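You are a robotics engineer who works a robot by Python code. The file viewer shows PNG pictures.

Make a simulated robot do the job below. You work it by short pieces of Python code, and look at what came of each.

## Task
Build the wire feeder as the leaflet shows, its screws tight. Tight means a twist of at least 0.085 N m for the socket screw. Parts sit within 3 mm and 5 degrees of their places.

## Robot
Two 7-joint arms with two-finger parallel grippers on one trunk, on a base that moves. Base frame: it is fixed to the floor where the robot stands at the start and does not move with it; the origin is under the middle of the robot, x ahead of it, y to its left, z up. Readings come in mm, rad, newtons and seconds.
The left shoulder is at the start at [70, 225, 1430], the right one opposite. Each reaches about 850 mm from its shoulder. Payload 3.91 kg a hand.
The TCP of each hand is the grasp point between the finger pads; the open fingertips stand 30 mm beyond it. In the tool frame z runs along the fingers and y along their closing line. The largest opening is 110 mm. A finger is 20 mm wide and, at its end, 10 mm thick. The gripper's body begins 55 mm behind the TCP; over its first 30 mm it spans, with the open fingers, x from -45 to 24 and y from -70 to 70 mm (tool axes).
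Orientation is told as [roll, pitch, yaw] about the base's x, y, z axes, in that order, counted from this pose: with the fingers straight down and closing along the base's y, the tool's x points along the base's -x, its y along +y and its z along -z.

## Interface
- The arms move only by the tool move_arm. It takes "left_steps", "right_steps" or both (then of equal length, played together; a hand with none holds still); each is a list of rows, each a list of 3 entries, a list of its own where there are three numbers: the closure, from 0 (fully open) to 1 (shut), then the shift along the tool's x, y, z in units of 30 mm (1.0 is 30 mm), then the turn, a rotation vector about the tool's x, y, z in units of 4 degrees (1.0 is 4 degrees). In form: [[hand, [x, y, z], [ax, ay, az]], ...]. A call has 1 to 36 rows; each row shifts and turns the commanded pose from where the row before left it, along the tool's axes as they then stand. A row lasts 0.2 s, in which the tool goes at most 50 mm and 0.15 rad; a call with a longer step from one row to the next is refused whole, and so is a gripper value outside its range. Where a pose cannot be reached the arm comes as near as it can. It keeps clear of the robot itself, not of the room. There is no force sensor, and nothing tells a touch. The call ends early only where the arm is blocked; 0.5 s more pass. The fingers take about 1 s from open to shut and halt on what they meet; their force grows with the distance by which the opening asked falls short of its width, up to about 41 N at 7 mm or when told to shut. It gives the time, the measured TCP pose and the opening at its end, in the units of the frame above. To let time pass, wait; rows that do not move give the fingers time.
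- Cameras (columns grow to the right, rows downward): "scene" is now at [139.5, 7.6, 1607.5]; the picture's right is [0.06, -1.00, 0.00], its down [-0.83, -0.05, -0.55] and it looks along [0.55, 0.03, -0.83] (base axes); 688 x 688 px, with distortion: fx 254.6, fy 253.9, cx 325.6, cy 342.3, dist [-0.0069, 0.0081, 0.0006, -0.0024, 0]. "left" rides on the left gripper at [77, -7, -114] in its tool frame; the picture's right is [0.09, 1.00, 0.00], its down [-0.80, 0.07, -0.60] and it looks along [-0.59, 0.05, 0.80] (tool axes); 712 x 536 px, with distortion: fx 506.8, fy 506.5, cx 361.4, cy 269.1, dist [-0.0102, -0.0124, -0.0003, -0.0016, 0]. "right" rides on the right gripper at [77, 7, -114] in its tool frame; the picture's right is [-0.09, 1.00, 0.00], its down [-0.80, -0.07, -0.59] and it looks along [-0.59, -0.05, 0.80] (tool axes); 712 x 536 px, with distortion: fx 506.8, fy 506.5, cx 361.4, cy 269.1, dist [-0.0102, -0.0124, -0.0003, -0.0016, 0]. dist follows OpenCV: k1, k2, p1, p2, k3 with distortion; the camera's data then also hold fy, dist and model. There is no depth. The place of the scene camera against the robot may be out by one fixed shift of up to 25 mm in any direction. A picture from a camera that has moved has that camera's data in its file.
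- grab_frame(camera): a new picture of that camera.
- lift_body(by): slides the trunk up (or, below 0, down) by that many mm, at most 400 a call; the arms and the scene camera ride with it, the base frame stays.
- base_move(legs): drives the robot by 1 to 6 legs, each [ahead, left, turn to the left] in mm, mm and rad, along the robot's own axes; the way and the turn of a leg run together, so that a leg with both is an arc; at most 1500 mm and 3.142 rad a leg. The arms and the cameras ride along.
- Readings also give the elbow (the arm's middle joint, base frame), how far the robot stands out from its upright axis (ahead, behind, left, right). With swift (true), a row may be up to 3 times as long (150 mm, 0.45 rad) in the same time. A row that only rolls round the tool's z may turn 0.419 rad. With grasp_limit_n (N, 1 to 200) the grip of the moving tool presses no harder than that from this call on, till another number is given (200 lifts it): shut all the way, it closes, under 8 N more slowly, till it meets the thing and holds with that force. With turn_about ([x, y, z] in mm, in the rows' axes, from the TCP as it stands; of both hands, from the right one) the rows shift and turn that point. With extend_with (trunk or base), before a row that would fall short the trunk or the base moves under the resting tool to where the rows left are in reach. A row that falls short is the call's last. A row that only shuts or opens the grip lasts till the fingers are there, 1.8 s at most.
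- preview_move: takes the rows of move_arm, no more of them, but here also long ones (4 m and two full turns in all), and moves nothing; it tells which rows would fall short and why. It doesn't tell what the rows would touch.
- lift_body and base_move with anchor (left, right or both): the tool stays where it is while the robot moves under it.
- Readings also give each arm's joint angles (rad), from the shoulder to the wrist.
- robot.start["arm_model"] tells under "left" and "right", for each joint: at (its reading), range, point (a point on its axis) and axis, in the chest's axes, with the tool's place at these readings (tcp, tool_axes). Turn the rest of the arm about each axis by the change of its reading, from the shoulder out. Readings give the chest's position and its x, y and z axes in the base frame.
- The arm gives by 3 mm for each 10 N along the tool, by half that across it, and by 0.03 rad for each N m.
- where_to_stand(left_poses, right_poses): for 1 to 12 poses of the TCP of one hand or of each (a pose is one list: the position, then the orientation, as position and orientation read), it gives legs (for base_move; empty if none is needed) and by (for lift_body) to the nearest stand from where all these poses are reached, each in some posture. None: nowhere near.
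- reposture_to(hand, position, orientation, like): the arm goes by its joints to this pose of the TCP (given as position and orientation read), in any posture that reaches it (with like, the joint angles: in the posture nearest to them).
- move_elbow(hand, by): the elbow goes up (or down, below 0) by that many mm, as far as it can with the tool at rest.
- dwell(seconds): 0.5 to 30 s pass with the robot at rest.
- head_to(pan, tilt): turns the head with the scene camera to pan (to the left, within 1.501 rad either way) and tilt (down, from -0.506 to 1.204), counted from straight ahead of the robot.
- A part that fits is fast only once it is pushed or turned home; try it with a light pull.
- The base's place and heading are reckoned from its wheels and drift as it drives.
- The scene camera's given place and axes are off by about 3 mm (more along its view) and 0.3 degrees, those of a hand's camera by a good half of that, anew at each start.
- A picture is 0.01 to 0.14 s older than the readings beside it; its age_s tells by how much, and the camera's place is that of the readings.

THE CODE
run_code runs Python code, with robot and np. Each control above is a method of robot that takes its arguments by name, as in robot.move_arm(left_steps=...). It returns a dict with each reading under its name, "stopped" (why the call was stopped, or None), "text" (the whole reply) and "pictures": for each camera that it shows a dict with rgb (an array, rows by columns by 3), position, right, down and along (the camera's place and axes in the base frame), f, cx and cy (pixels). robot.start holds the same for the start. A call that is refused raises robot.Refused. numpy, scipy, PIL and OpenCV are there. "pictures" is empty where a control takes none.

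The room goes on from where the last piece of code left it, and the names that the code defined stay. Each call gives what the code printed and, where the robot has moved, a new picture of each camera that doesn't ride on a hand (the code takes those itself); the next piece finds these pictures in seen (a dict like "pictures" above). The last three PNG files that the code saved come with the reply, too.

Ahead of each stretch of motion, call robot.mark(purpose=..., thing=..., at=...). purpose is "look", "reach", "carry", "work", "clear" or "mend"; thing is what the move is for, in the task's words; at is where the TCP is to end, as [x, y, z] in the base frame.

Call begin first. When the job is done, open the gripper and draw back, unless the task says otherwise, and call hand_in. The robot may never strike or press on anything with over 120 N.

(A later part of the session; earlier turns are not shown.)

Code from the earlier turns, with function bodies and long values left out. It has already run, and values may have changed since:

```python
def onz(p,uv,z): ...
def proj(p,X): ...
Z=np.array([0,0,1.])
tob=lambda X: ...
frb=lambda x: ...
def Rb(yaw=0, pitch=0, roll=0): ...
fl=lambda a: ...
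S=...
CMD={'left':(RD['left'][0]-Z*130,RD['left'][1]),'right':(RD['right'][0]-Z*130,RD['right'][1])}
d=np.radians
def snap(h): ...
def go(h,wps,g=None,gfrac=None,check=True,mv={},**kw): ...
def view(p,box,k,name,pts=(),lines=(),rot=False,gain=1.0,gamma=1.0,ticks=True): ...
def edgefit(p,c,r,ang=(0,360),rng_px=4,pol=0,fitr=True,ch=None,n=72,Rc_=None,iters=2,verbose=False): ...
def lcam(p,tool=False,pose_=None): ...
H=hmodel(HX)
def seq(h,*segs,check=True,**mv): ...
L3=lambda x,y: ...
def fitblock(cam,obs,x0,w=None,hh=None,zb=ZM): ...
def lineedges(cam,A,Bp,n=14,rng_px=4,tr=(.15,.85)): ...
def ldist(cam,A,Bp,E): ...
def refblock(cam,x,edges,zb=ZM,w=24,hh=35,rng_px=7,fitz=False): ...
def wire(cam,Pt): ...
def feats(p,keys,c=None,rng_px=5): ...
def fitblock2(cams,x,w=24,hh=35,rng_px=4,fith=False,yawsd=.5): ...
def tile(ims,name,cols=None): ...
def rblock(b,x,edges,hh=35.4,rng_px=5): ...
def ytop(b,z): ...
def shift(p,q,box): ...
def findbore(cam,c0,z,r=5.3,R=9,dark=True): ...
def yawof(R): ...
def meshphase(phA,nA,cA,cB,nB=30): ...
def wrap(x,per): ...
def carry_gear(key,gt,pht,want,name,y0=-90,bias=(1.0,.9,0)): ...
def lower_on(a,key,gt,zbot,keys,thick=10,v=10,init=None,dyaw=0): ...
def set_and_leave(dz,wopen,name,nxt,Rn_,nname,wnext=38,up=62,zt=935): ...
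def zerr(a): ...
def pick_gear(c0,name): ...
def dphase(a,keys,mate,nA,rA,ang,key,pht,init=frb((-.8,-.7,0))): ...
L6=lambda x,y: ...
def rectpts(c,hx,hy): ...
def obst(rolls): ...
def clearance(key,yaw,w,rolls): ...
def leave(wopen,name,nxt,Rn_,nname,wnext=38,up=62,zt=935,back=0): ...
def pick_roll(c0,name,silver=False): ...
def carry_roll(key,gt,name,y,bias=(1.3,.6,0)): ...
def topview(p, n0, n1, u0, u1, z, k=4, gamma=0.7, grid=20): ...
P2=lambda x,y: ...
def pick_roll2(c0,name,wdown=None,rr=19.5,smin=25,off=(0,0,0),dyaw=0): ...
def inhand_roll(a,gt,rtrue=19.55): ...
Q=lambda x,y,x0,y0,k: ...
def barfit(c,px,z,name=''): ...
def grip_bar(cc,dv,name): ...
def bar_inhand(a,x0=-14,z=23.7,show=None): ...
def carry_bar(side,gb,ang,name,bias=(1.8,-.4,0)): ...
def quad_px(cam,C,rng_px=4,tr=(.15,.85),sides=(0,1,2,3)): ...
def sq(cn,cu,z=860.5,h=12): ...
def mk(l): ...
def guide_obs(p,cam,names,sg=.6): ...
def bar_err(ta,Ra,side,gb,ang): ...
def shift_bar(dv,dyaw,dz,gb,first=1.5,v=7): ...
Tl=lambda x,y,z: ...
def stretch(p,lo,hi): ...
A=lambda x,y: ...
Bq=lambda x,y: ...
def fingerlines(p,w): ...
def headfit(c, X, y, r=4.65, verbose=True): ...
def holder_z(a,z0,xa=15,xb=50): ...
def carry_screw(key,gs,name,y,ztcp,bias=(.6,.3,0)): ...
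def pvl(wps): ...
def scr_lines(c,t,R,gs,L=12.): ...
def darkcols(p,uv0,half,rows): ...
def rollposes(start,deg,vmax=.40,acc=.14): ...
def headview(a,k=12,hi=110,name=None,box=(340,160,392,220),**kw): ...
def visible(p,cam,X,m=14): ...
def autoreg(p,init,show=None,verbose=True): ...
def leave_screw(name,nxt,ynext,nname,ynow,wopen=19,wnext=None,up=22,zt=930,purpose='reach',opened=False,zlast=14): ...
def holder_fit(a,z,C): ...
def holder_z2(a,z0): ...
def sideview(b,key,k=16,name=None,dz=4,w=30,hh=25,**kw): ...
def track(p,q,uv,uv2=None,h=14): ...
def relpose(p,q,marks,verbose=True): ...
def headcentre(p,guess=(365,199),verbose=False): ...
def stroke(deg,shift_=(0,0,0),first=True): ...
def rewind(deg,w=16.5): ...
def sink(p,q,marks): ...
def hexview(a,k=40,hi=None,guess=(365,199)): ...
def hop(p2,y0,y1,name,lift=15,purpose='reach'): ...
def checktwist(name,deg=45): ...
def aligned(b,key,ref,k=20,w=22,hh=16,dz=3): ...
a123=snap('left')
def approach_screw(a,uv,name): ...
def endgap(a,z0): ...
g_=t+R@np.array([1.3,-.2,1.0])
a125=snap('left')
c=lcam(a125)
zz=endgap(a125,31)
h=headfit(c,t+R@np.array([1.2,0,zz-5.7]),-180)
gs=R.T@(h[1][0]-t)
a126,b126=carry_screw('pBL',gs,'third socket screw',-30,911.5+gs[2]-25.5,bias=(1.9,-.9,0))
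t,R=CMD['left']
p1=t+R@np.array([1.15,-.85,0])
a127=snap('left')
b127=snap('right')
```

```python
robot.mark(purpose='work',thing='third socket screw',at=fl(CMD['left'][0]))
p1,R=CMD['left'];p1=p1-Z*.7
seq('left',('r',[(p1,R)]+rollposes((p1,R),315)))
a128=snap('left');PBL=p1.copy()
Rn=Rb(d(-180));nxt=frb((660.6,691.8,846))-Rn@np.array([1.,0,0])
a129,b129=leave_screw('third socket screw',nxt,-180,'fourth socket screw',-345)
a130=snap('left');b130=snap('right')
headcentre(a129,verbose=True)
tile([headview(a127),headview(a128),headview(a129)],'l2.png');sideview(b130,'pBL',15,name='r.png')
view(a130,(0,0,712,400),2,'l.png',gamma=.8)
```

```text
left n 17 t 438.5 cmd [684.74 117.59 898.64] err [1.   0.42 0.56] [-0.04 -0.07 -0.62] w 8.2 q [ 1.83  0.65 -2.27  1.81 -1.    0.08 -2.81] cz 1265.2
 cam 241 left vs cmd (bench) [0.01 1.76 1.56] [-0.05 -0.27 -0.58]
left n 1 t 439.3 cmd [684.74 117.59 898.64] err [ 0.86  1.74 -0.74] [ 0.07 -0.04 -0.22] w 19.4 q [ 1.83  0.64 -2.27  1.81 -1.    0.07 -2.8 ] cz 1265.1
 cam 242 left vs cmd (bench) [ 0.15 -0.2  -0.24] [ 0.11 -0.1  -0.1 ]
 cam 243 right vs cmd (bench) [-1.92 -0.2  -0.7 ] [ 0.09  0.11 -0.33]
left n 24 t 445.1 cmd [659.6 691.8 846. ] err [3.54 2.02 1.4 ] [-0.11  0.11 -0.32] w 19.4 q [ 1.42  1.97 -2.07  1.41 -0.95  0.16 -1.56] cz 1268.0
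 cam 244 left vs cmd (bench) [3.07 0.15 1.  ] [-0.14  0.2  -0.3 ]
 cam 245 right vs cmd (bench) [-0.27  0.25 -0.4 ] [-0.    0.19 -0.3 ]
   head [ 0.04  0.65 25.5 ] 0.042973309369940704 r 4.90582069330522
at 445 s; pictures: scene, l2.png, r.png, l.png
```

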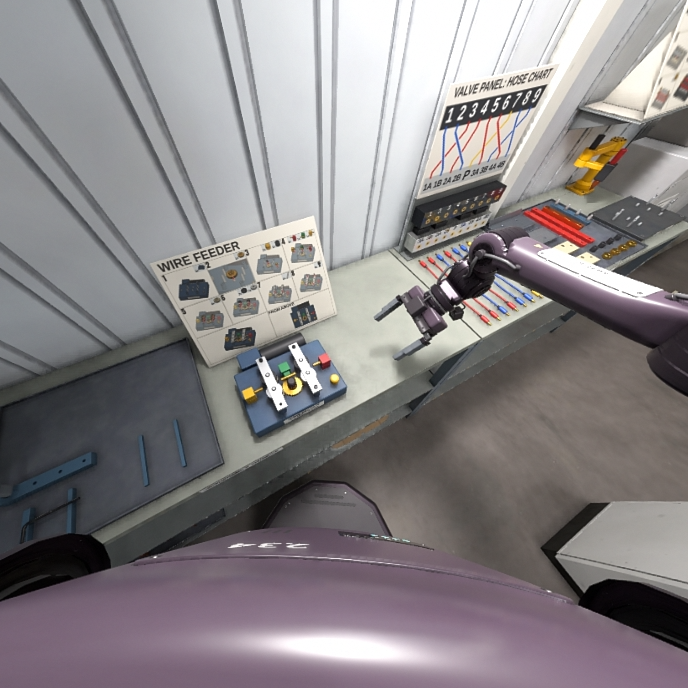

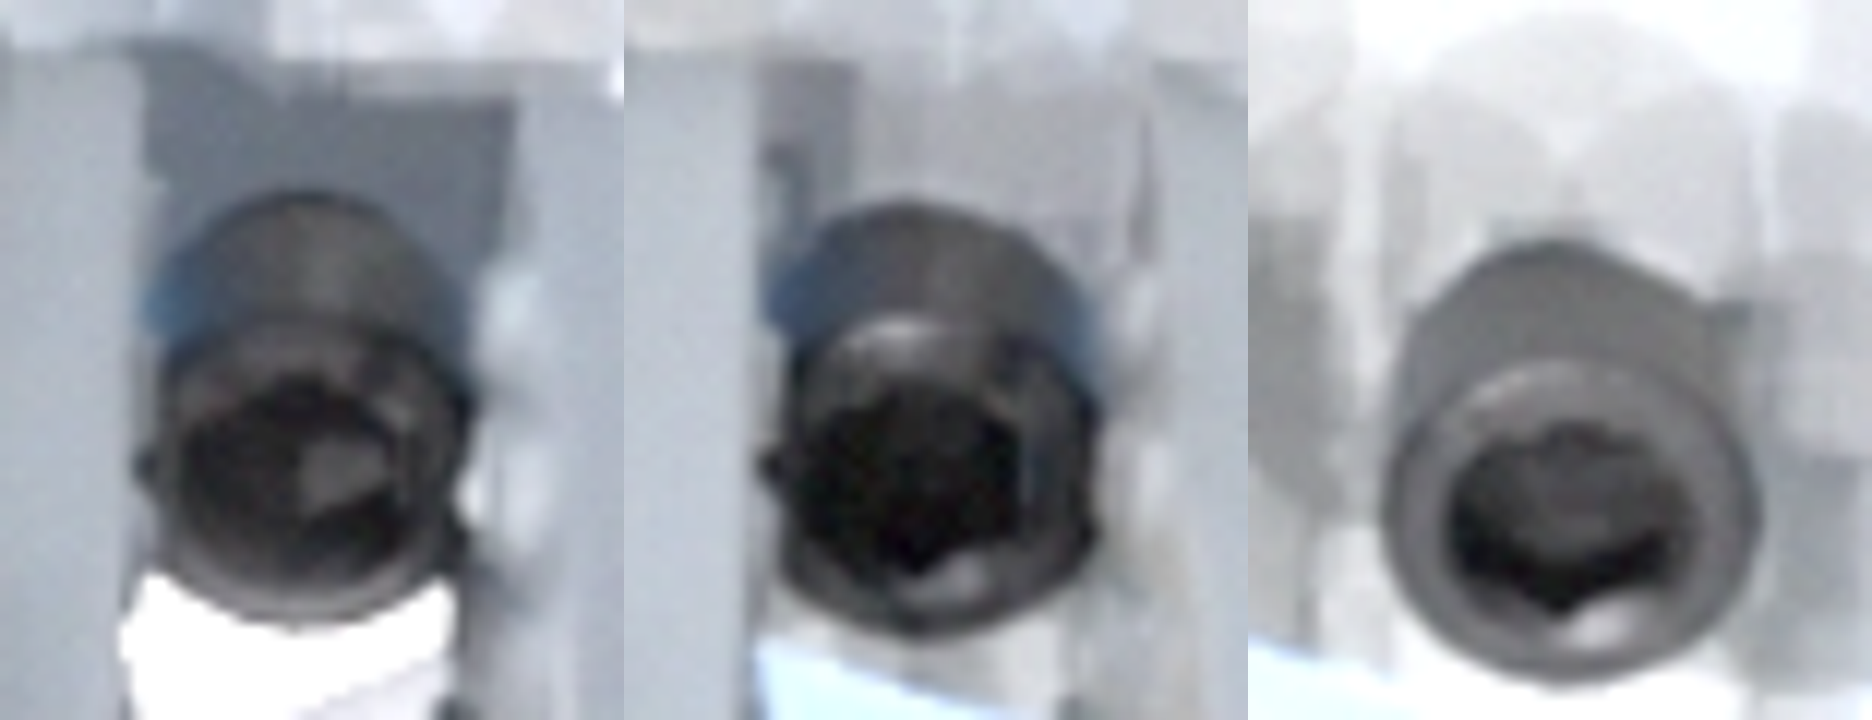

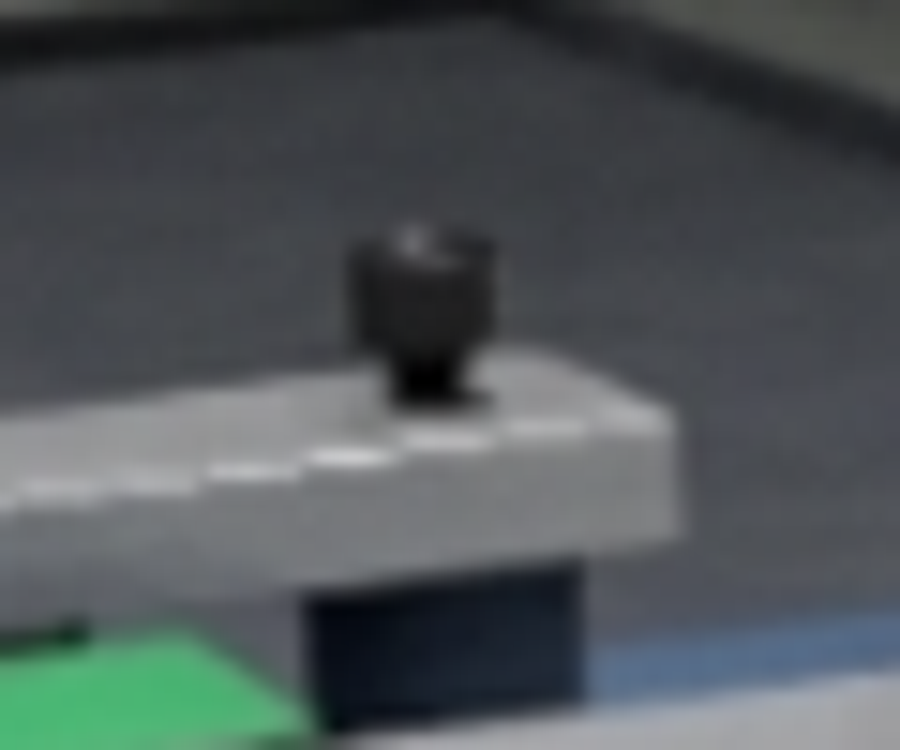

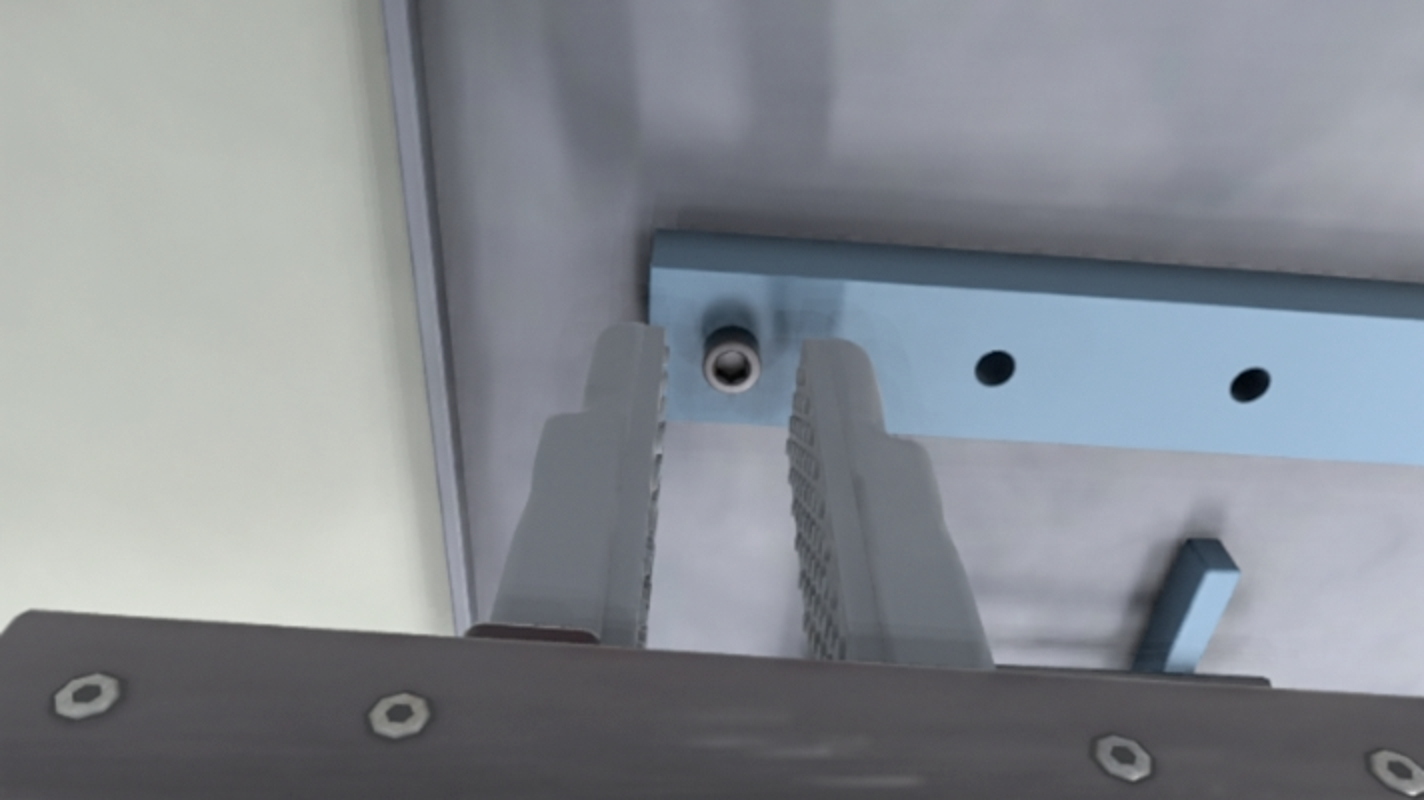

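```python
def endhole(a,z0,uv,Lref=104.46):
    c=lcam(a);t,R=a['cmd'];z=t[2]-z0
    E=lineedges(c,frb((674.,705.9,z)),frb((646.,705.5,z)),rng_px=9,tr=(.1,.3),n=8);u0=np.median([tob(onz(c,e,z))[1] for e in E])
    cb,_=findbore(c,onz(c,uv,z),z,r=3.3,R=3);hh=edgefit(c,cb,3.4,rng_px=2.5,pol=1);L=u0-tob(hh[0])[1];zz=(z0+112.7)*Lref/L-112.7;print('  L',u0,tob(hh[0]),L,'z',zz);return zz,L
_,Lr=endhole(a123,43.4,P2(987,380))
zz,_=endhole(a130,44,P2(1250,385),Lr)
c=lcam(a130);t,R=a130['cmd']
h=headfit(c,onz(c,P2(732,368),t[2]-zz+5.7),-180);X=h[1][0];print(R.T@(X-t),zerr(a130))
```

```text
L 706.6152433301368 [661.31 601.8  802.6 ] 104.81960019382484 z 42.86447429533921
  L 705.5754220362794 [661.94 601.05 802.  ] 104.52165461963591 z 44.446683241337
  head [660.12 691.02 807.25] [4.46 0.26] socket [659.82 691.32 807.25] [3.22 0.04]
[ 0.22  0.48 38.75] 1.0499999999999958
at 445 s; pictures: none, as the robot has not moved
```

```python
g_=np.r_[X[:2],t[2]-zz+30.6]-R@np.array([.7,0,0])
robot.mark(purpose='reach',thing='fourth socket screw',at=fl(g_))
seq('left',('m',[(g_+Z*8,R),(g_,R)],dict(v=7,acc=4,vend=3,blend=3)))
a131=snap('left');c=lcam(a131);t,R=a131['cmd']
uv=proj(c,frb((662,601,t[2]-31)))[0];zz,_=endhole(a131,31,uv,Lr)
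h=headfit(c,t+R@np.array([1.0,0,zz-5.7]),-180);gs=R.T@(h[1][0]-t);print(gs)
view(a131,(0,80,712,280),2,'l.png',gamma=.8,pts=h[1][3][::9])
```

```text
left n 4 t 446.1 cmd [659.12 691.32 832.15] err [ 2.82  1.99 -0.15] [ 0.    0.06 -0.21] w 19.7 q [ 1.42  1.94 -2.12  1.39 -0.9   0.17 -1.54] cz 1268.1
 cam 246 left vs cmd (bench) [1.93 0.71 1.95] [ 0.07  0.24 -0.21]
  L 705.2690594350254 [662.62 600.72 801.15] 104.54887751256001 z 31.372102027523724
  head [660.46 690.74 806.48] [4.4  0.01] socket [660.51 690.89 806.48] [3.19 0.04]
[ 1.39  0.43 25.67]
at 446 s; pictures: scene, l.png
```

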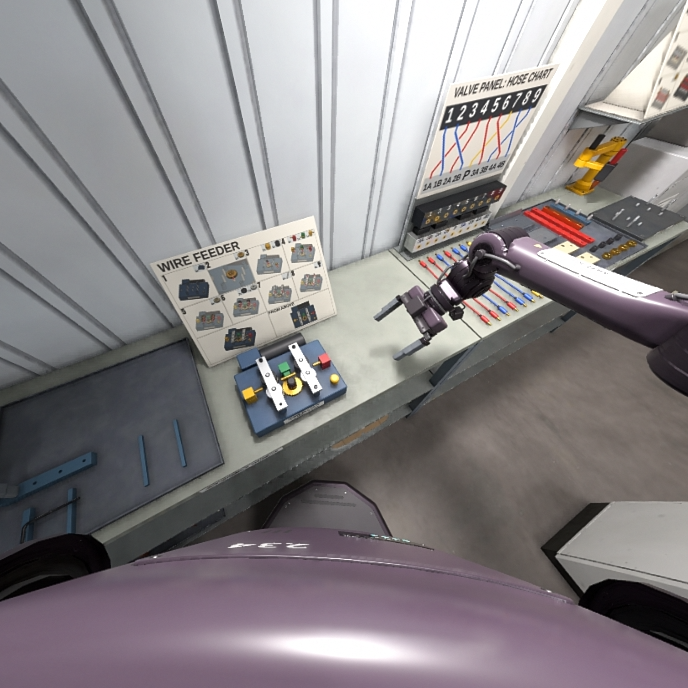

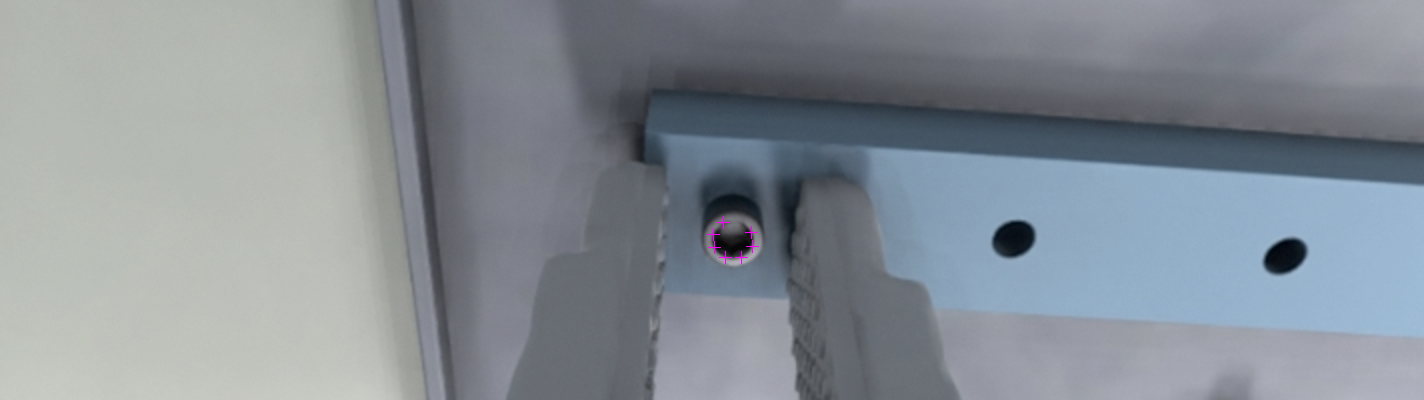

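```python
seq('left',('g',0));assert 7<S['left_width']<10.5
a132=snap('left');c=lcam(a132);t,R=CMD['left']
h=headfit(c,t+R@np.array([1.4,0,25.7]),-180);gs=R.T@(h[1][0]-t);print(gs);assert abs(gs[0]-1.2)<1.5
a133,b133=carry_screw('pFL',gs,'fourth socket screw',-38,911.4,bias=(.9,-1.1,0))
headview(a133,hi=200,box=(336,145,396,220),name='l.png');sideview(b133,'pFL',name='r.png')
```

```text
left n 1 t 446.9 cmd [659.12 691.32 832.15] err [ 1.76 -0.17  0.85] [-0.11  0.06 -0.21] w 8.3 q [ 1.42  1.94 -2.13  1.39 -0.89  0.17 -1.54] cz 1267.3
 cam 247 left vs cmd (bench) [1.62 0.08 1.95] [-0.01  0.24 -0.2 ]
  head [660.11 690.7  806.45] [3.66 0.13] socket [660.72 691.17 806.45] [3.08 0.07]
[ 1.6   0.15 25.7 ]
left n 32 t 454.5 cmd [557.19 115.76 911.4 ] err [ 1.76 -0.13 -1.7 ] [-0.06  0.2  -0.27] w 8.3 q [ 1.63  0.66 -1.98  2.13 -1.23 -0.16  2.88] cz 1269.1
 cam 248 left vs cmd (bench) [ 1.71  0.39 -0.5 ] [-0.14  0.1  -0.21]
 cam 249 right vs cmd (bench) [ 0.14 -0.03 -1.2 ] [ 0.14  0.19 -0.24]
at 454 s; pictures: scene, l.png, r.png
```

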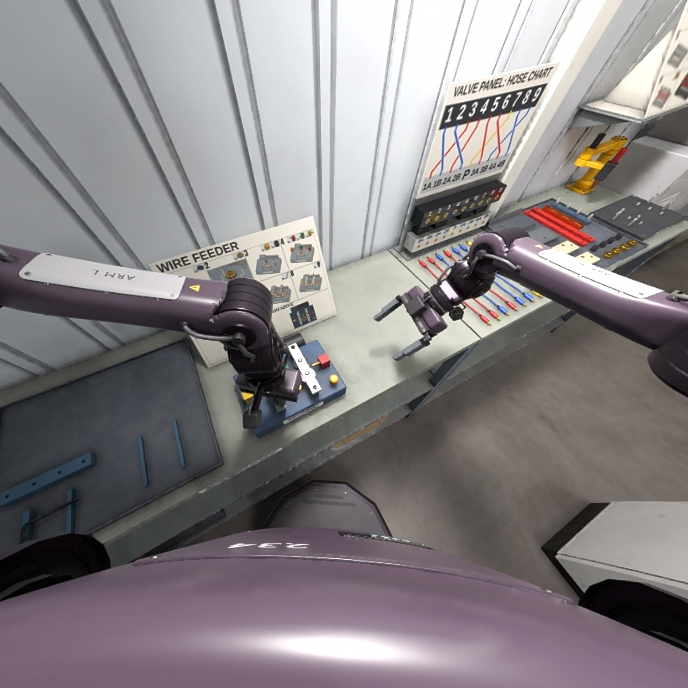

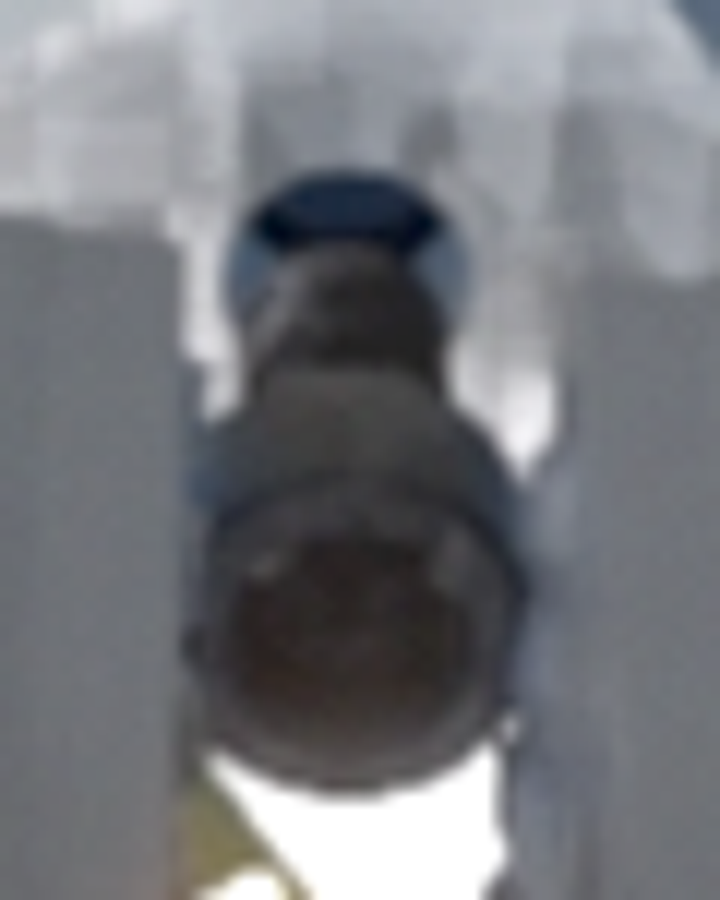

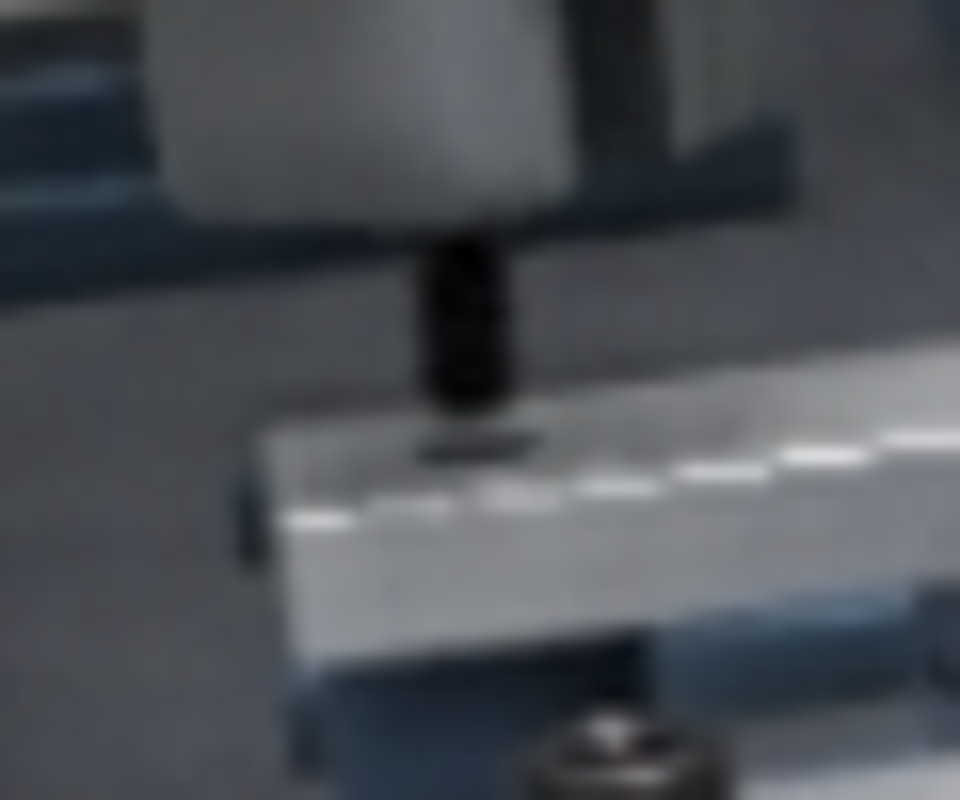

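```python
t,R=CMD['left']
go('left',[(t-Z*11.6,R)],v=3,acc=2,vend=1.5)
a134=snap('left');b134=snap('right')
tile([headview(a133),headview(a134)],'l.png');tile([sideview(b133,'pFL',15),sideview(b134,'pFL',15)],'r.png');view(a134,(0,0,712,400),2,'l2.png')
```

```text
left n 5 t 455.8 cmd [557.19 115.76 899.8 ] err [ 0.62 -0.2   1.3 ] [-0.14  0.11 -0.27] w 8.3 q [ 1.6   0.66 -1.99  2.12 -1.21 -0.18  2.86] cz 1268.0
 cam 250 left vs cmd (bench) [ 1.02 -0.06  1.1 ] [-0.15  0.11 -0.28]
 cam 251 right vs cmd (bench) [-2.42  0.05 -0.8 ] [ 0.21  0.05 -0.29]
at 456 s; pictures: scene, l.png, r.png, l2.png
```

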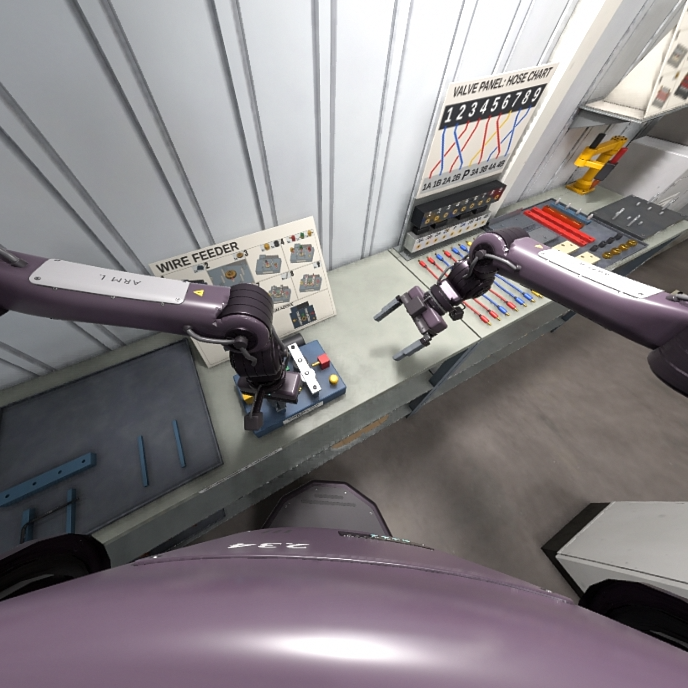

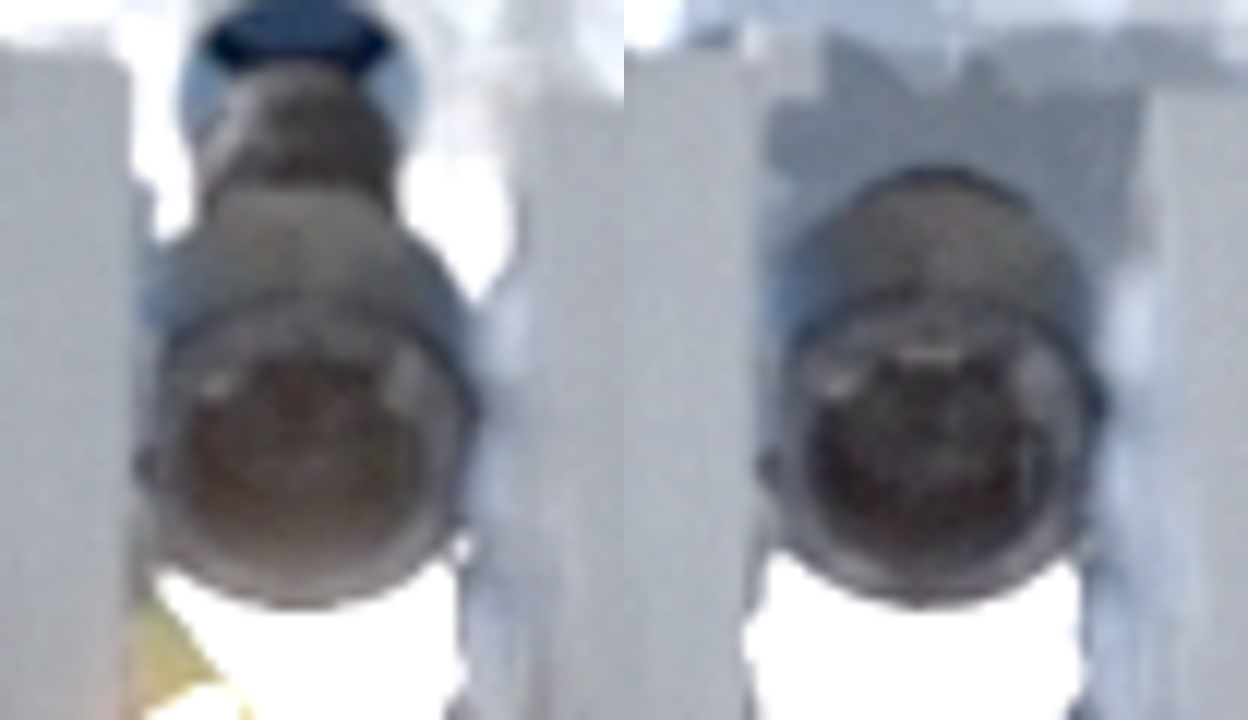

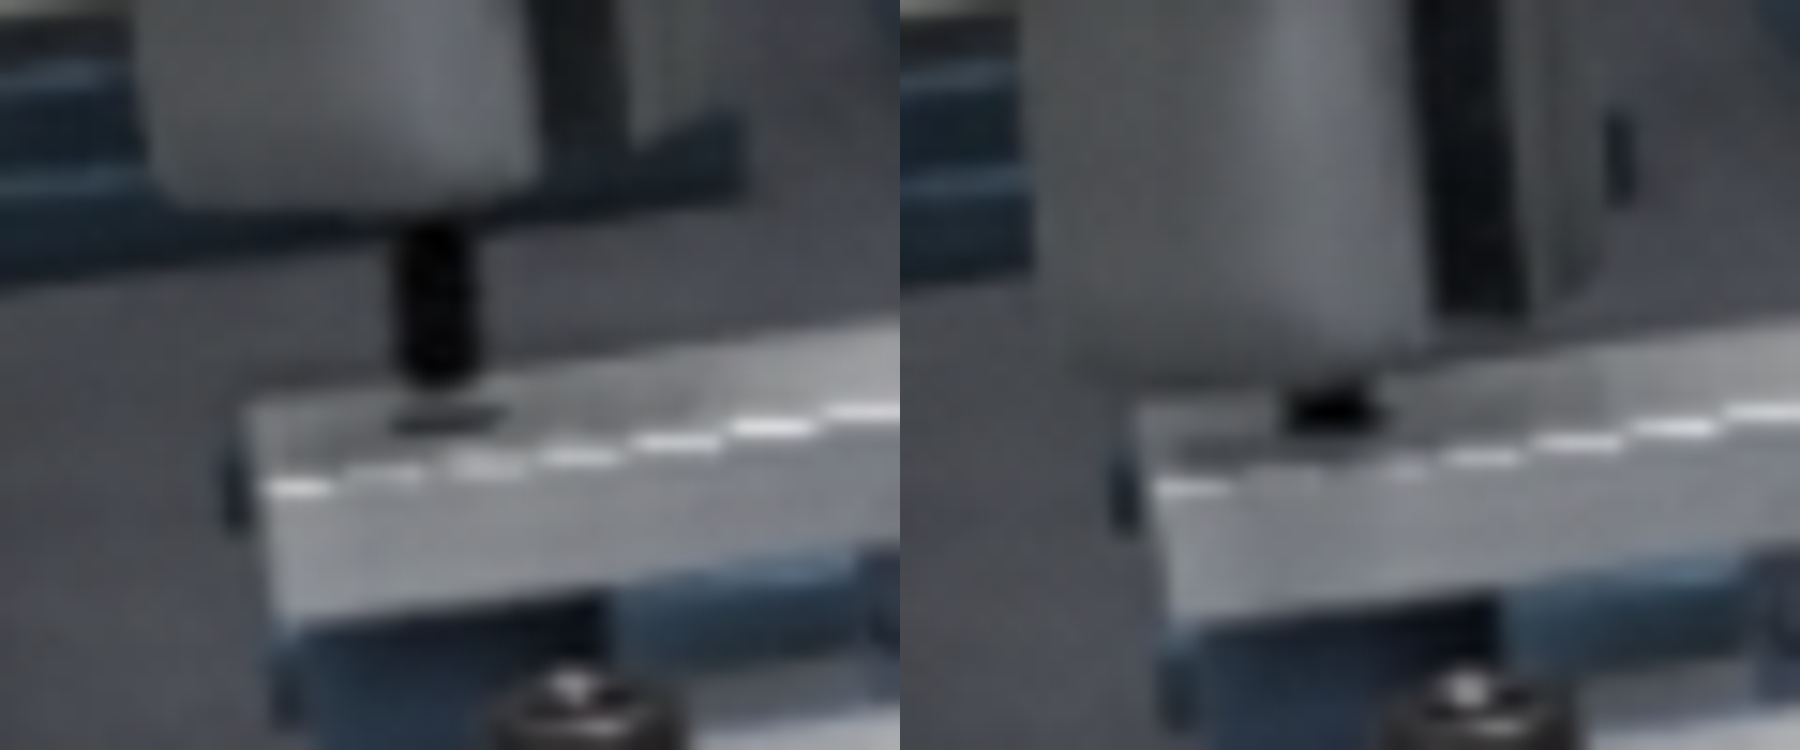

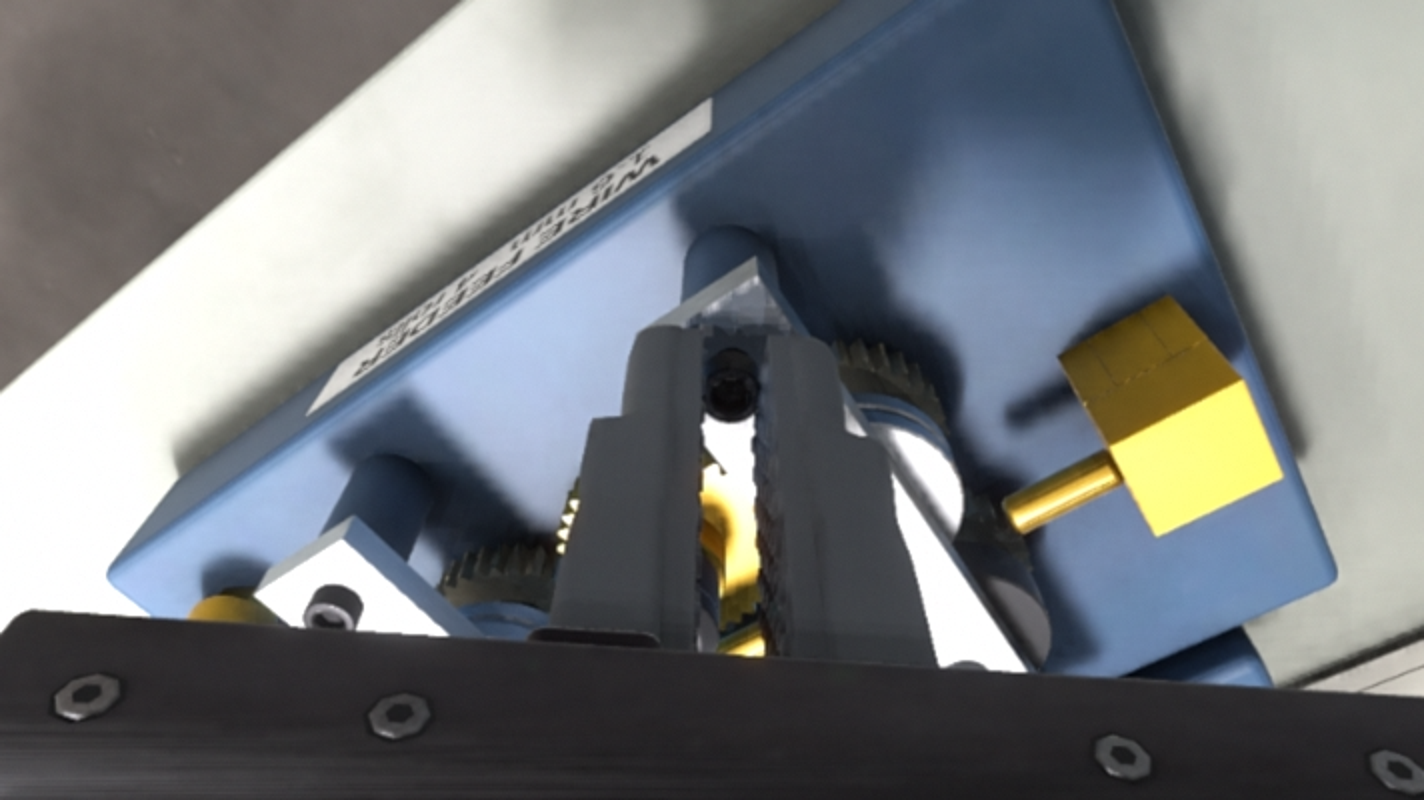

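```python
import inspect
p1,R=CMD['left'];p1=p1-Z*0.6
robot.mark(purpose='work',thing='socket screw (left bar, front)',at=fl(p1))
r=seq('left',('r',[(p1,R)]+rollposes((p1,R),330)))
a135=snap('left');b135=snap('right')
print(tob(CMD['left'][0]),yawof(CMD['left'][1]),S['left_width'],S['left_joint angles'])
headcentre(a135,verbose=True)
headview(a135,name='h135.png')
sideview(b135,'pFL',name='s135.png')
view(a135,(0,0,712,536),1,'a135.png')
```

```text
left n 18 t 459.8 cmd [557.19 115.76 899.2 ] err [1.05 1.32 0.6 ] [0.07 0.11 0.04] w 8.3 q [ 1.83  0.55 -2.24  2.14 -1.   -0.09 -2.81] cz 1266.2
 cam 252 left vs cmd (bench) [0.53 0.65 1.4 ] [0.14 0.03 0.07]
 cam 253 right vs cmd (bench) [ 0.12 -1.52 -0.6 ] [ 0.09  0.15 -0.19]
[557.19 115.76 899.2 ] -8.000000000000025 8.3 [1.827, 0.545, -2.243, 2.14, -1.002, -0.089, -2.812]
   head [ 2.03 -0.03 25.5 ] 0.037635109570074654 r 4.406834228909409
at 460 s; pictures: scene, h135.png, s135.png, a135.png
```

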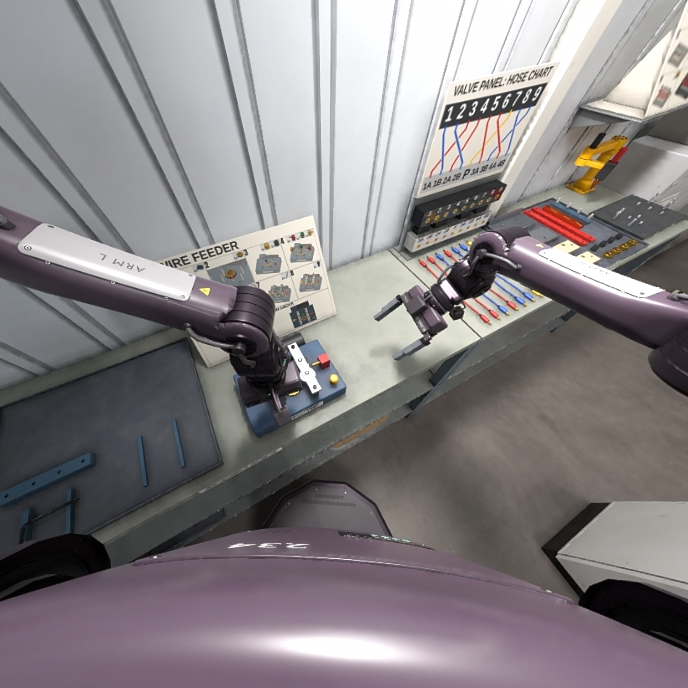

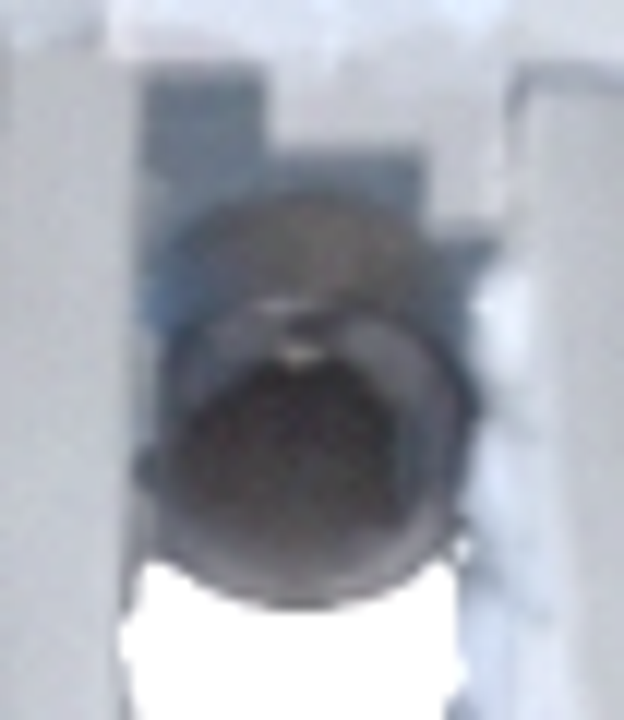

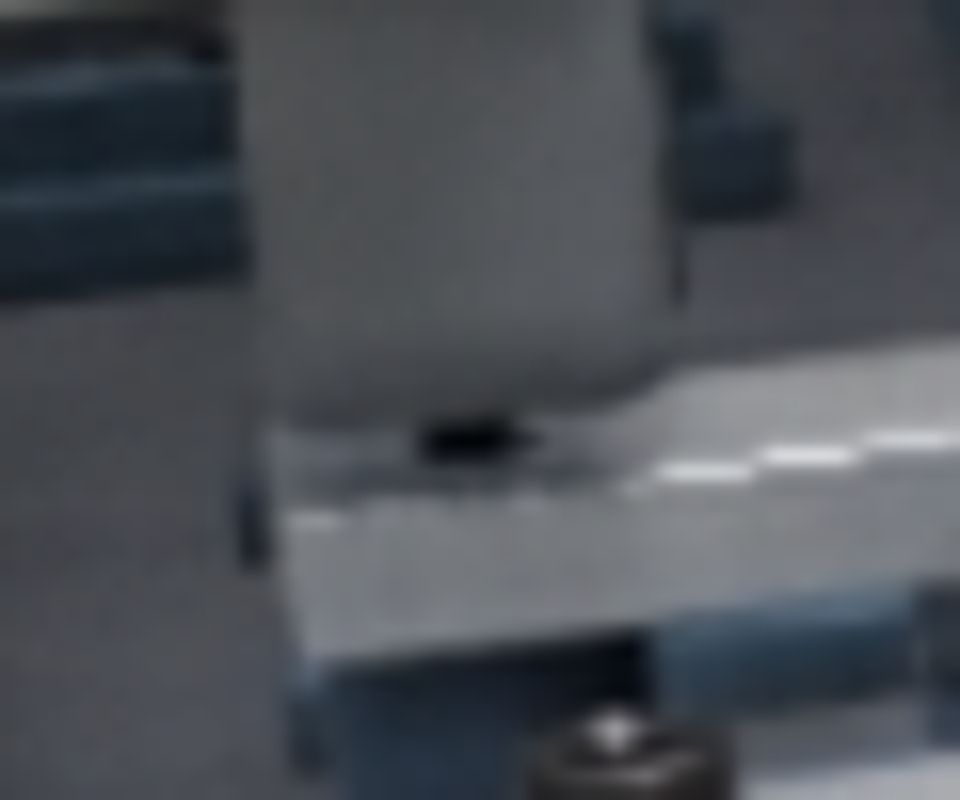

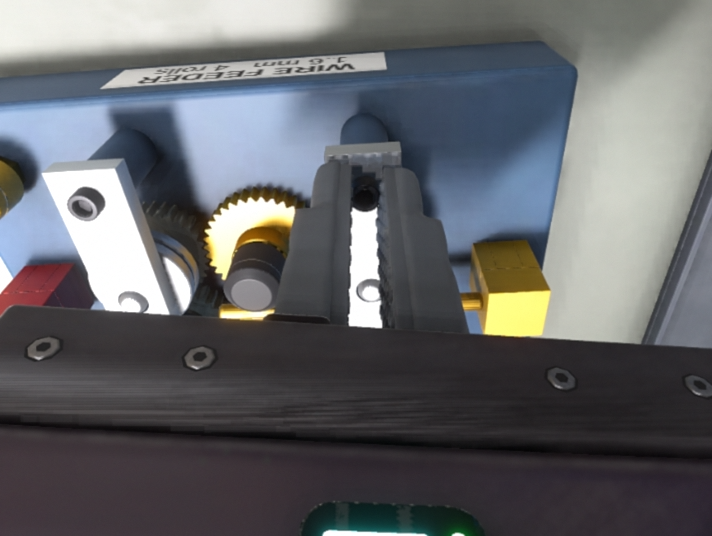

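```python
a136=rewind(330);b136=snap('right')
print(tob(CMD['left'][0]),yawof(CMD['left'][1]),S['left_width'])
u,hc=headcentre(a136,verbose=True)
print('head offset bench',tob(CMD['left'][1]@np.r_[hc[:2],0]))
view(a134,(0,0,712,536),1,'a134.png')
view(a136,(0,0,712,536),1,'a136.png')
im=np.hstack([np.array(headview(a134,k=8)),np.array(headview(a136,k=8))]) if False else None
sideview(b136,'pFL',name='s136.png')
```

```text
left n 18 t 464.3 cmd [557.19 115.76 899.2 ] err [ 2.6   1.42 -0.2 ] [ 0.23  0.11 -0.1 ] w 16.2 q [ 1.49  0.68 -1.88  2.09 -1.29 -0.23  2.83] cz 1272.6
 cam 254 left vs cmd (bench) [ 2.55 -2.39  0.6 ] [0.25 0.09 0.04]
 cam 255 right vs cmd (bench) [-0.08 -1.27 -0.5 ] [ 0.09  0.13 -0.19]
[557.19 115.76 899.2 ] -38.00000000000001 16.2
   head [ 1.88 -0.42 25.5 ] 0.04355368703789475 r 4.85786490077296
head offset bench [-1.74  0.83  0.  ]
at 464 s; pictures: scene, a134.png, a136.png, s136.png
```

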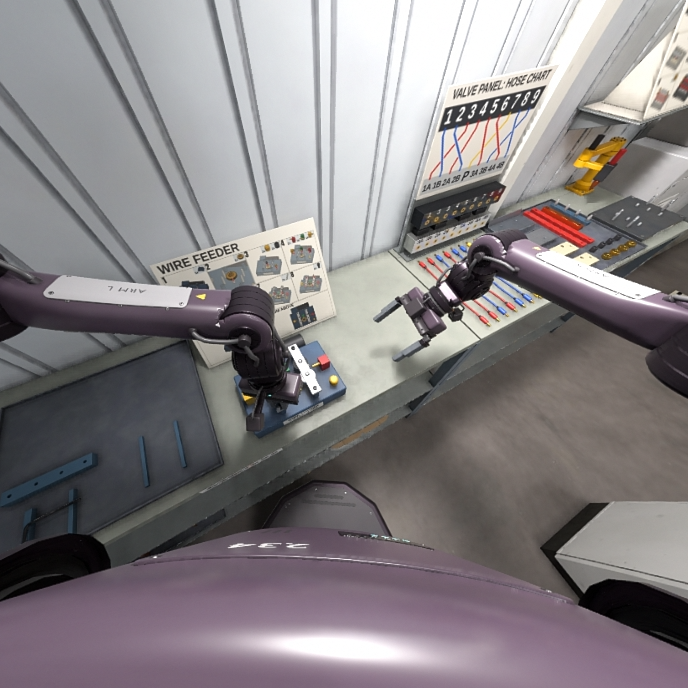

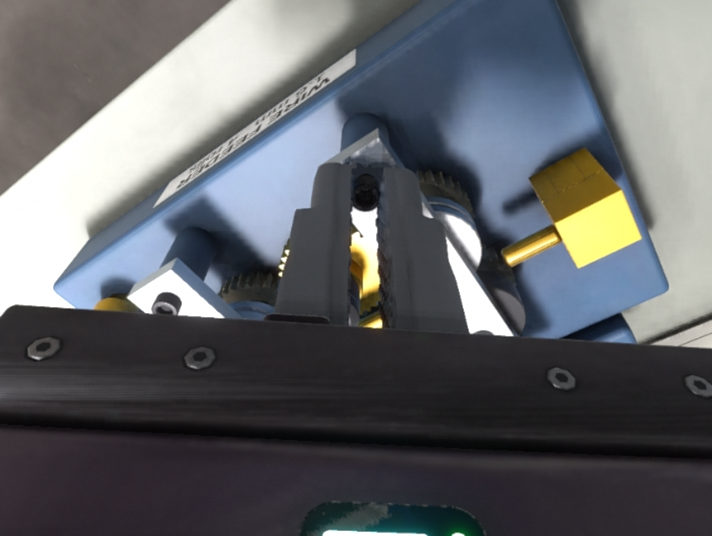

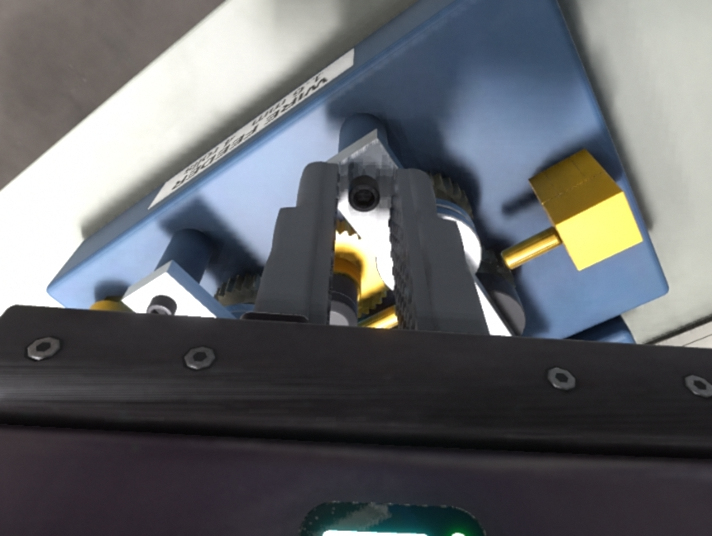

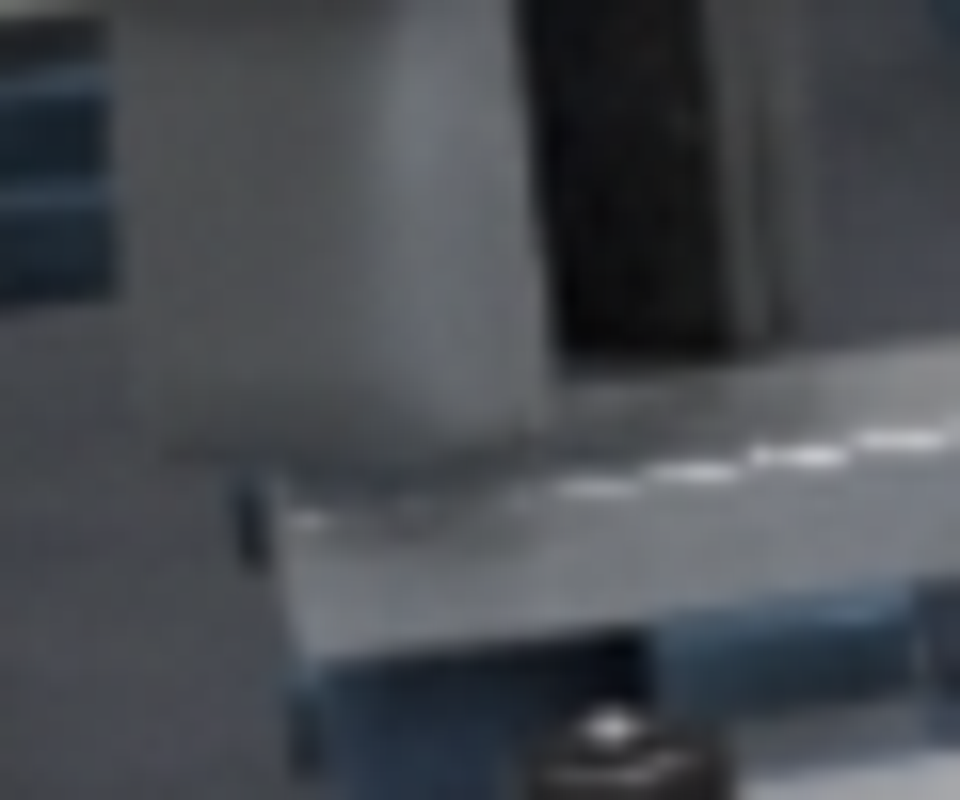

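```python
a134['cam']=lcam(a134);a134['act']=a134['cmd']
ZH=H['pFL'][2] if len(H['pFL'])>2 else None
print(H)
MFL=[(P2(355,50),800),(P2(355,66),812),(P2(586,150),840),(P2(640,238),840),(P2(578,266),840),(P2(529,179),826),(P2(667,289),812),(P2(166,304),869),(P2(176,259),864),(P2(378,129),864),(P2(507,257),835)]
try: print(sink(a134,a136,MFL))
except Exception as e: print(e)
import PIL.Image as I
im=[np.array(headview(a,k=8)) for a in (a134,a136)]
I.fromarray(np.hstack(im)).save('hh.png')
```

```text
{'shaft': array([ 590.56, -123.62,  854.36]), 'FL': array([604.7 , -80.72, 866.99]), 'FR': array([ 576.43, -166.53,  866.99]), 'BL': array([644.13, -93.71, 866.99]), 'BR': array([ 615.86, -179.52,  866.99]), 'pFL': array([563.53, -67.16, 856.57]), 'pFR': array([ 535.26, -152.97,  856.57]), 'pBL': array([ 685.29, -107.27,  856.57]), 'pBR': array([ 657.03, -193.08,  856.57]), 'pegL': array([642.36, -32.72, 841.94]), 'pegR': array([ 578.2 , -227.51,  841.94]), 'pegC': array([ 634.04, -137.7 ,  841.9 ]), 'nip': array([ 524.1 , -207.04,  842.85]), 'ycap': array([ 524.07, -206.65,  851.7 ]), 'bcap': array([ 590.56, -123.62,  863.7 ])}
  rel [ 0.94  0.99 -0.59] [0.18 0.31 0.27] 11 res 2.6109934344917627
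  head in tool [ 1.88 -0.42 25.5 ] apparent move [0.08 0.85] sunk 0.15030646374284679 hand dz -0.589304564481625
0.15030646374284679
at 464 s; pictures: hh.png
```

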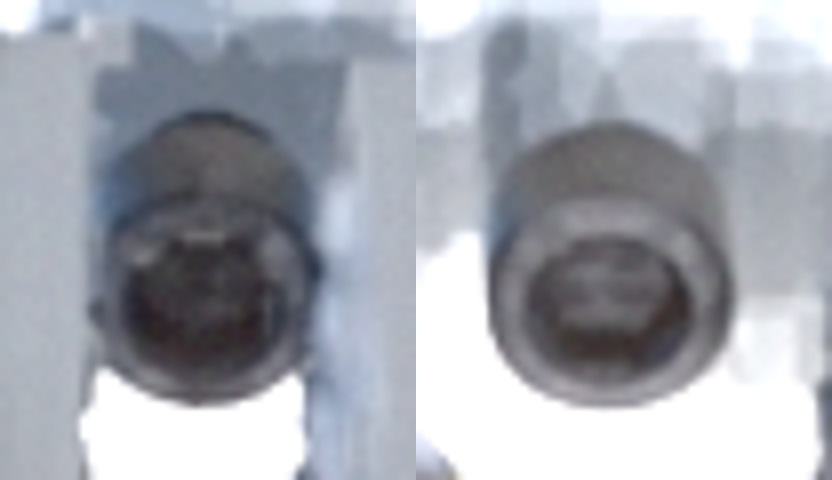

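```python
for uv,z in MFL+[(P2(55,287),812),(P2(160,203),800),(P2(622,314),800),(P2(113,297),851)]:
    try:
        u2,cc=track(a134,a136,np.array(uv,float));print(uv,z,u2-uv,round(cc,3))
    except Exception as e: print(uv,'err')
A=a134['rgb'].astype(float).mean(2);Bq=a136['rgb'].astype(float).mean(2)
I.fromarray(np.dstack([A,Bq,Bq]).astype(np.uint8)[:340]).resize((1424,680),I.BICUBIC).save('ov.png')
A=b134['rgb'].astype(float).mean(2);Bq=b136['rgb'].astype(float).mean(2)
I.fromarray(np.dstack([A,Bq,Bq]).astype(np.uint8)[::-1,::-1]).resize((1424,1072),I.BICUBIC).save('ov2.png')
print(a134.get('age_s'),a136.get('age_s'),a134['position'],a136['position'],a134['f'],a136['f'])
```

```text
[177.25  24.75] 800 [-4.26 -0.9 ] 0.999
[177.25  32.75] 812 [-9.08  3.  ] 1.0
[292.75  74.75] 840 [-2.92  0.09] 0.999
[319.75 118.75] 840 [-10.86   5.81] 0.998
[288.75 132.75] 840 [-10.41   5.55] 0.999
[264.25  89.25] 826 [-3.48  0.31] 1.0
[333.25 144.25] 812 [-2.35  1.43] 0.977
[ 82.75 151.75] 869 [ 4.9  -9.71] 0.984
[ 87.75 129.25] 864 [-5.04 -0.8 ] 1.0
[188.75  64.25] 864 [-4.95 -0.7 ] 0.939
[253.25 128.25] 835 [-3.37  0.39] 0.996
[ 27.25 143.25] 812 [-5.51 -0.33] 0.943
[ 79.75 101.25] 800 [-5.15 -0.7 ] 0.978
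[310.75 156.75] 800 [-13.    -0.08] 0.898
[ 56.25 148.25] 851 [-5.19 -0.82] 1.0
0.101 0.103 [ 517.7   -9.7 1014.9] [ 518.4  -12.4 1013.8] 506.8 506.8
at 464 s; pictures: ov.png, ov2.png
```

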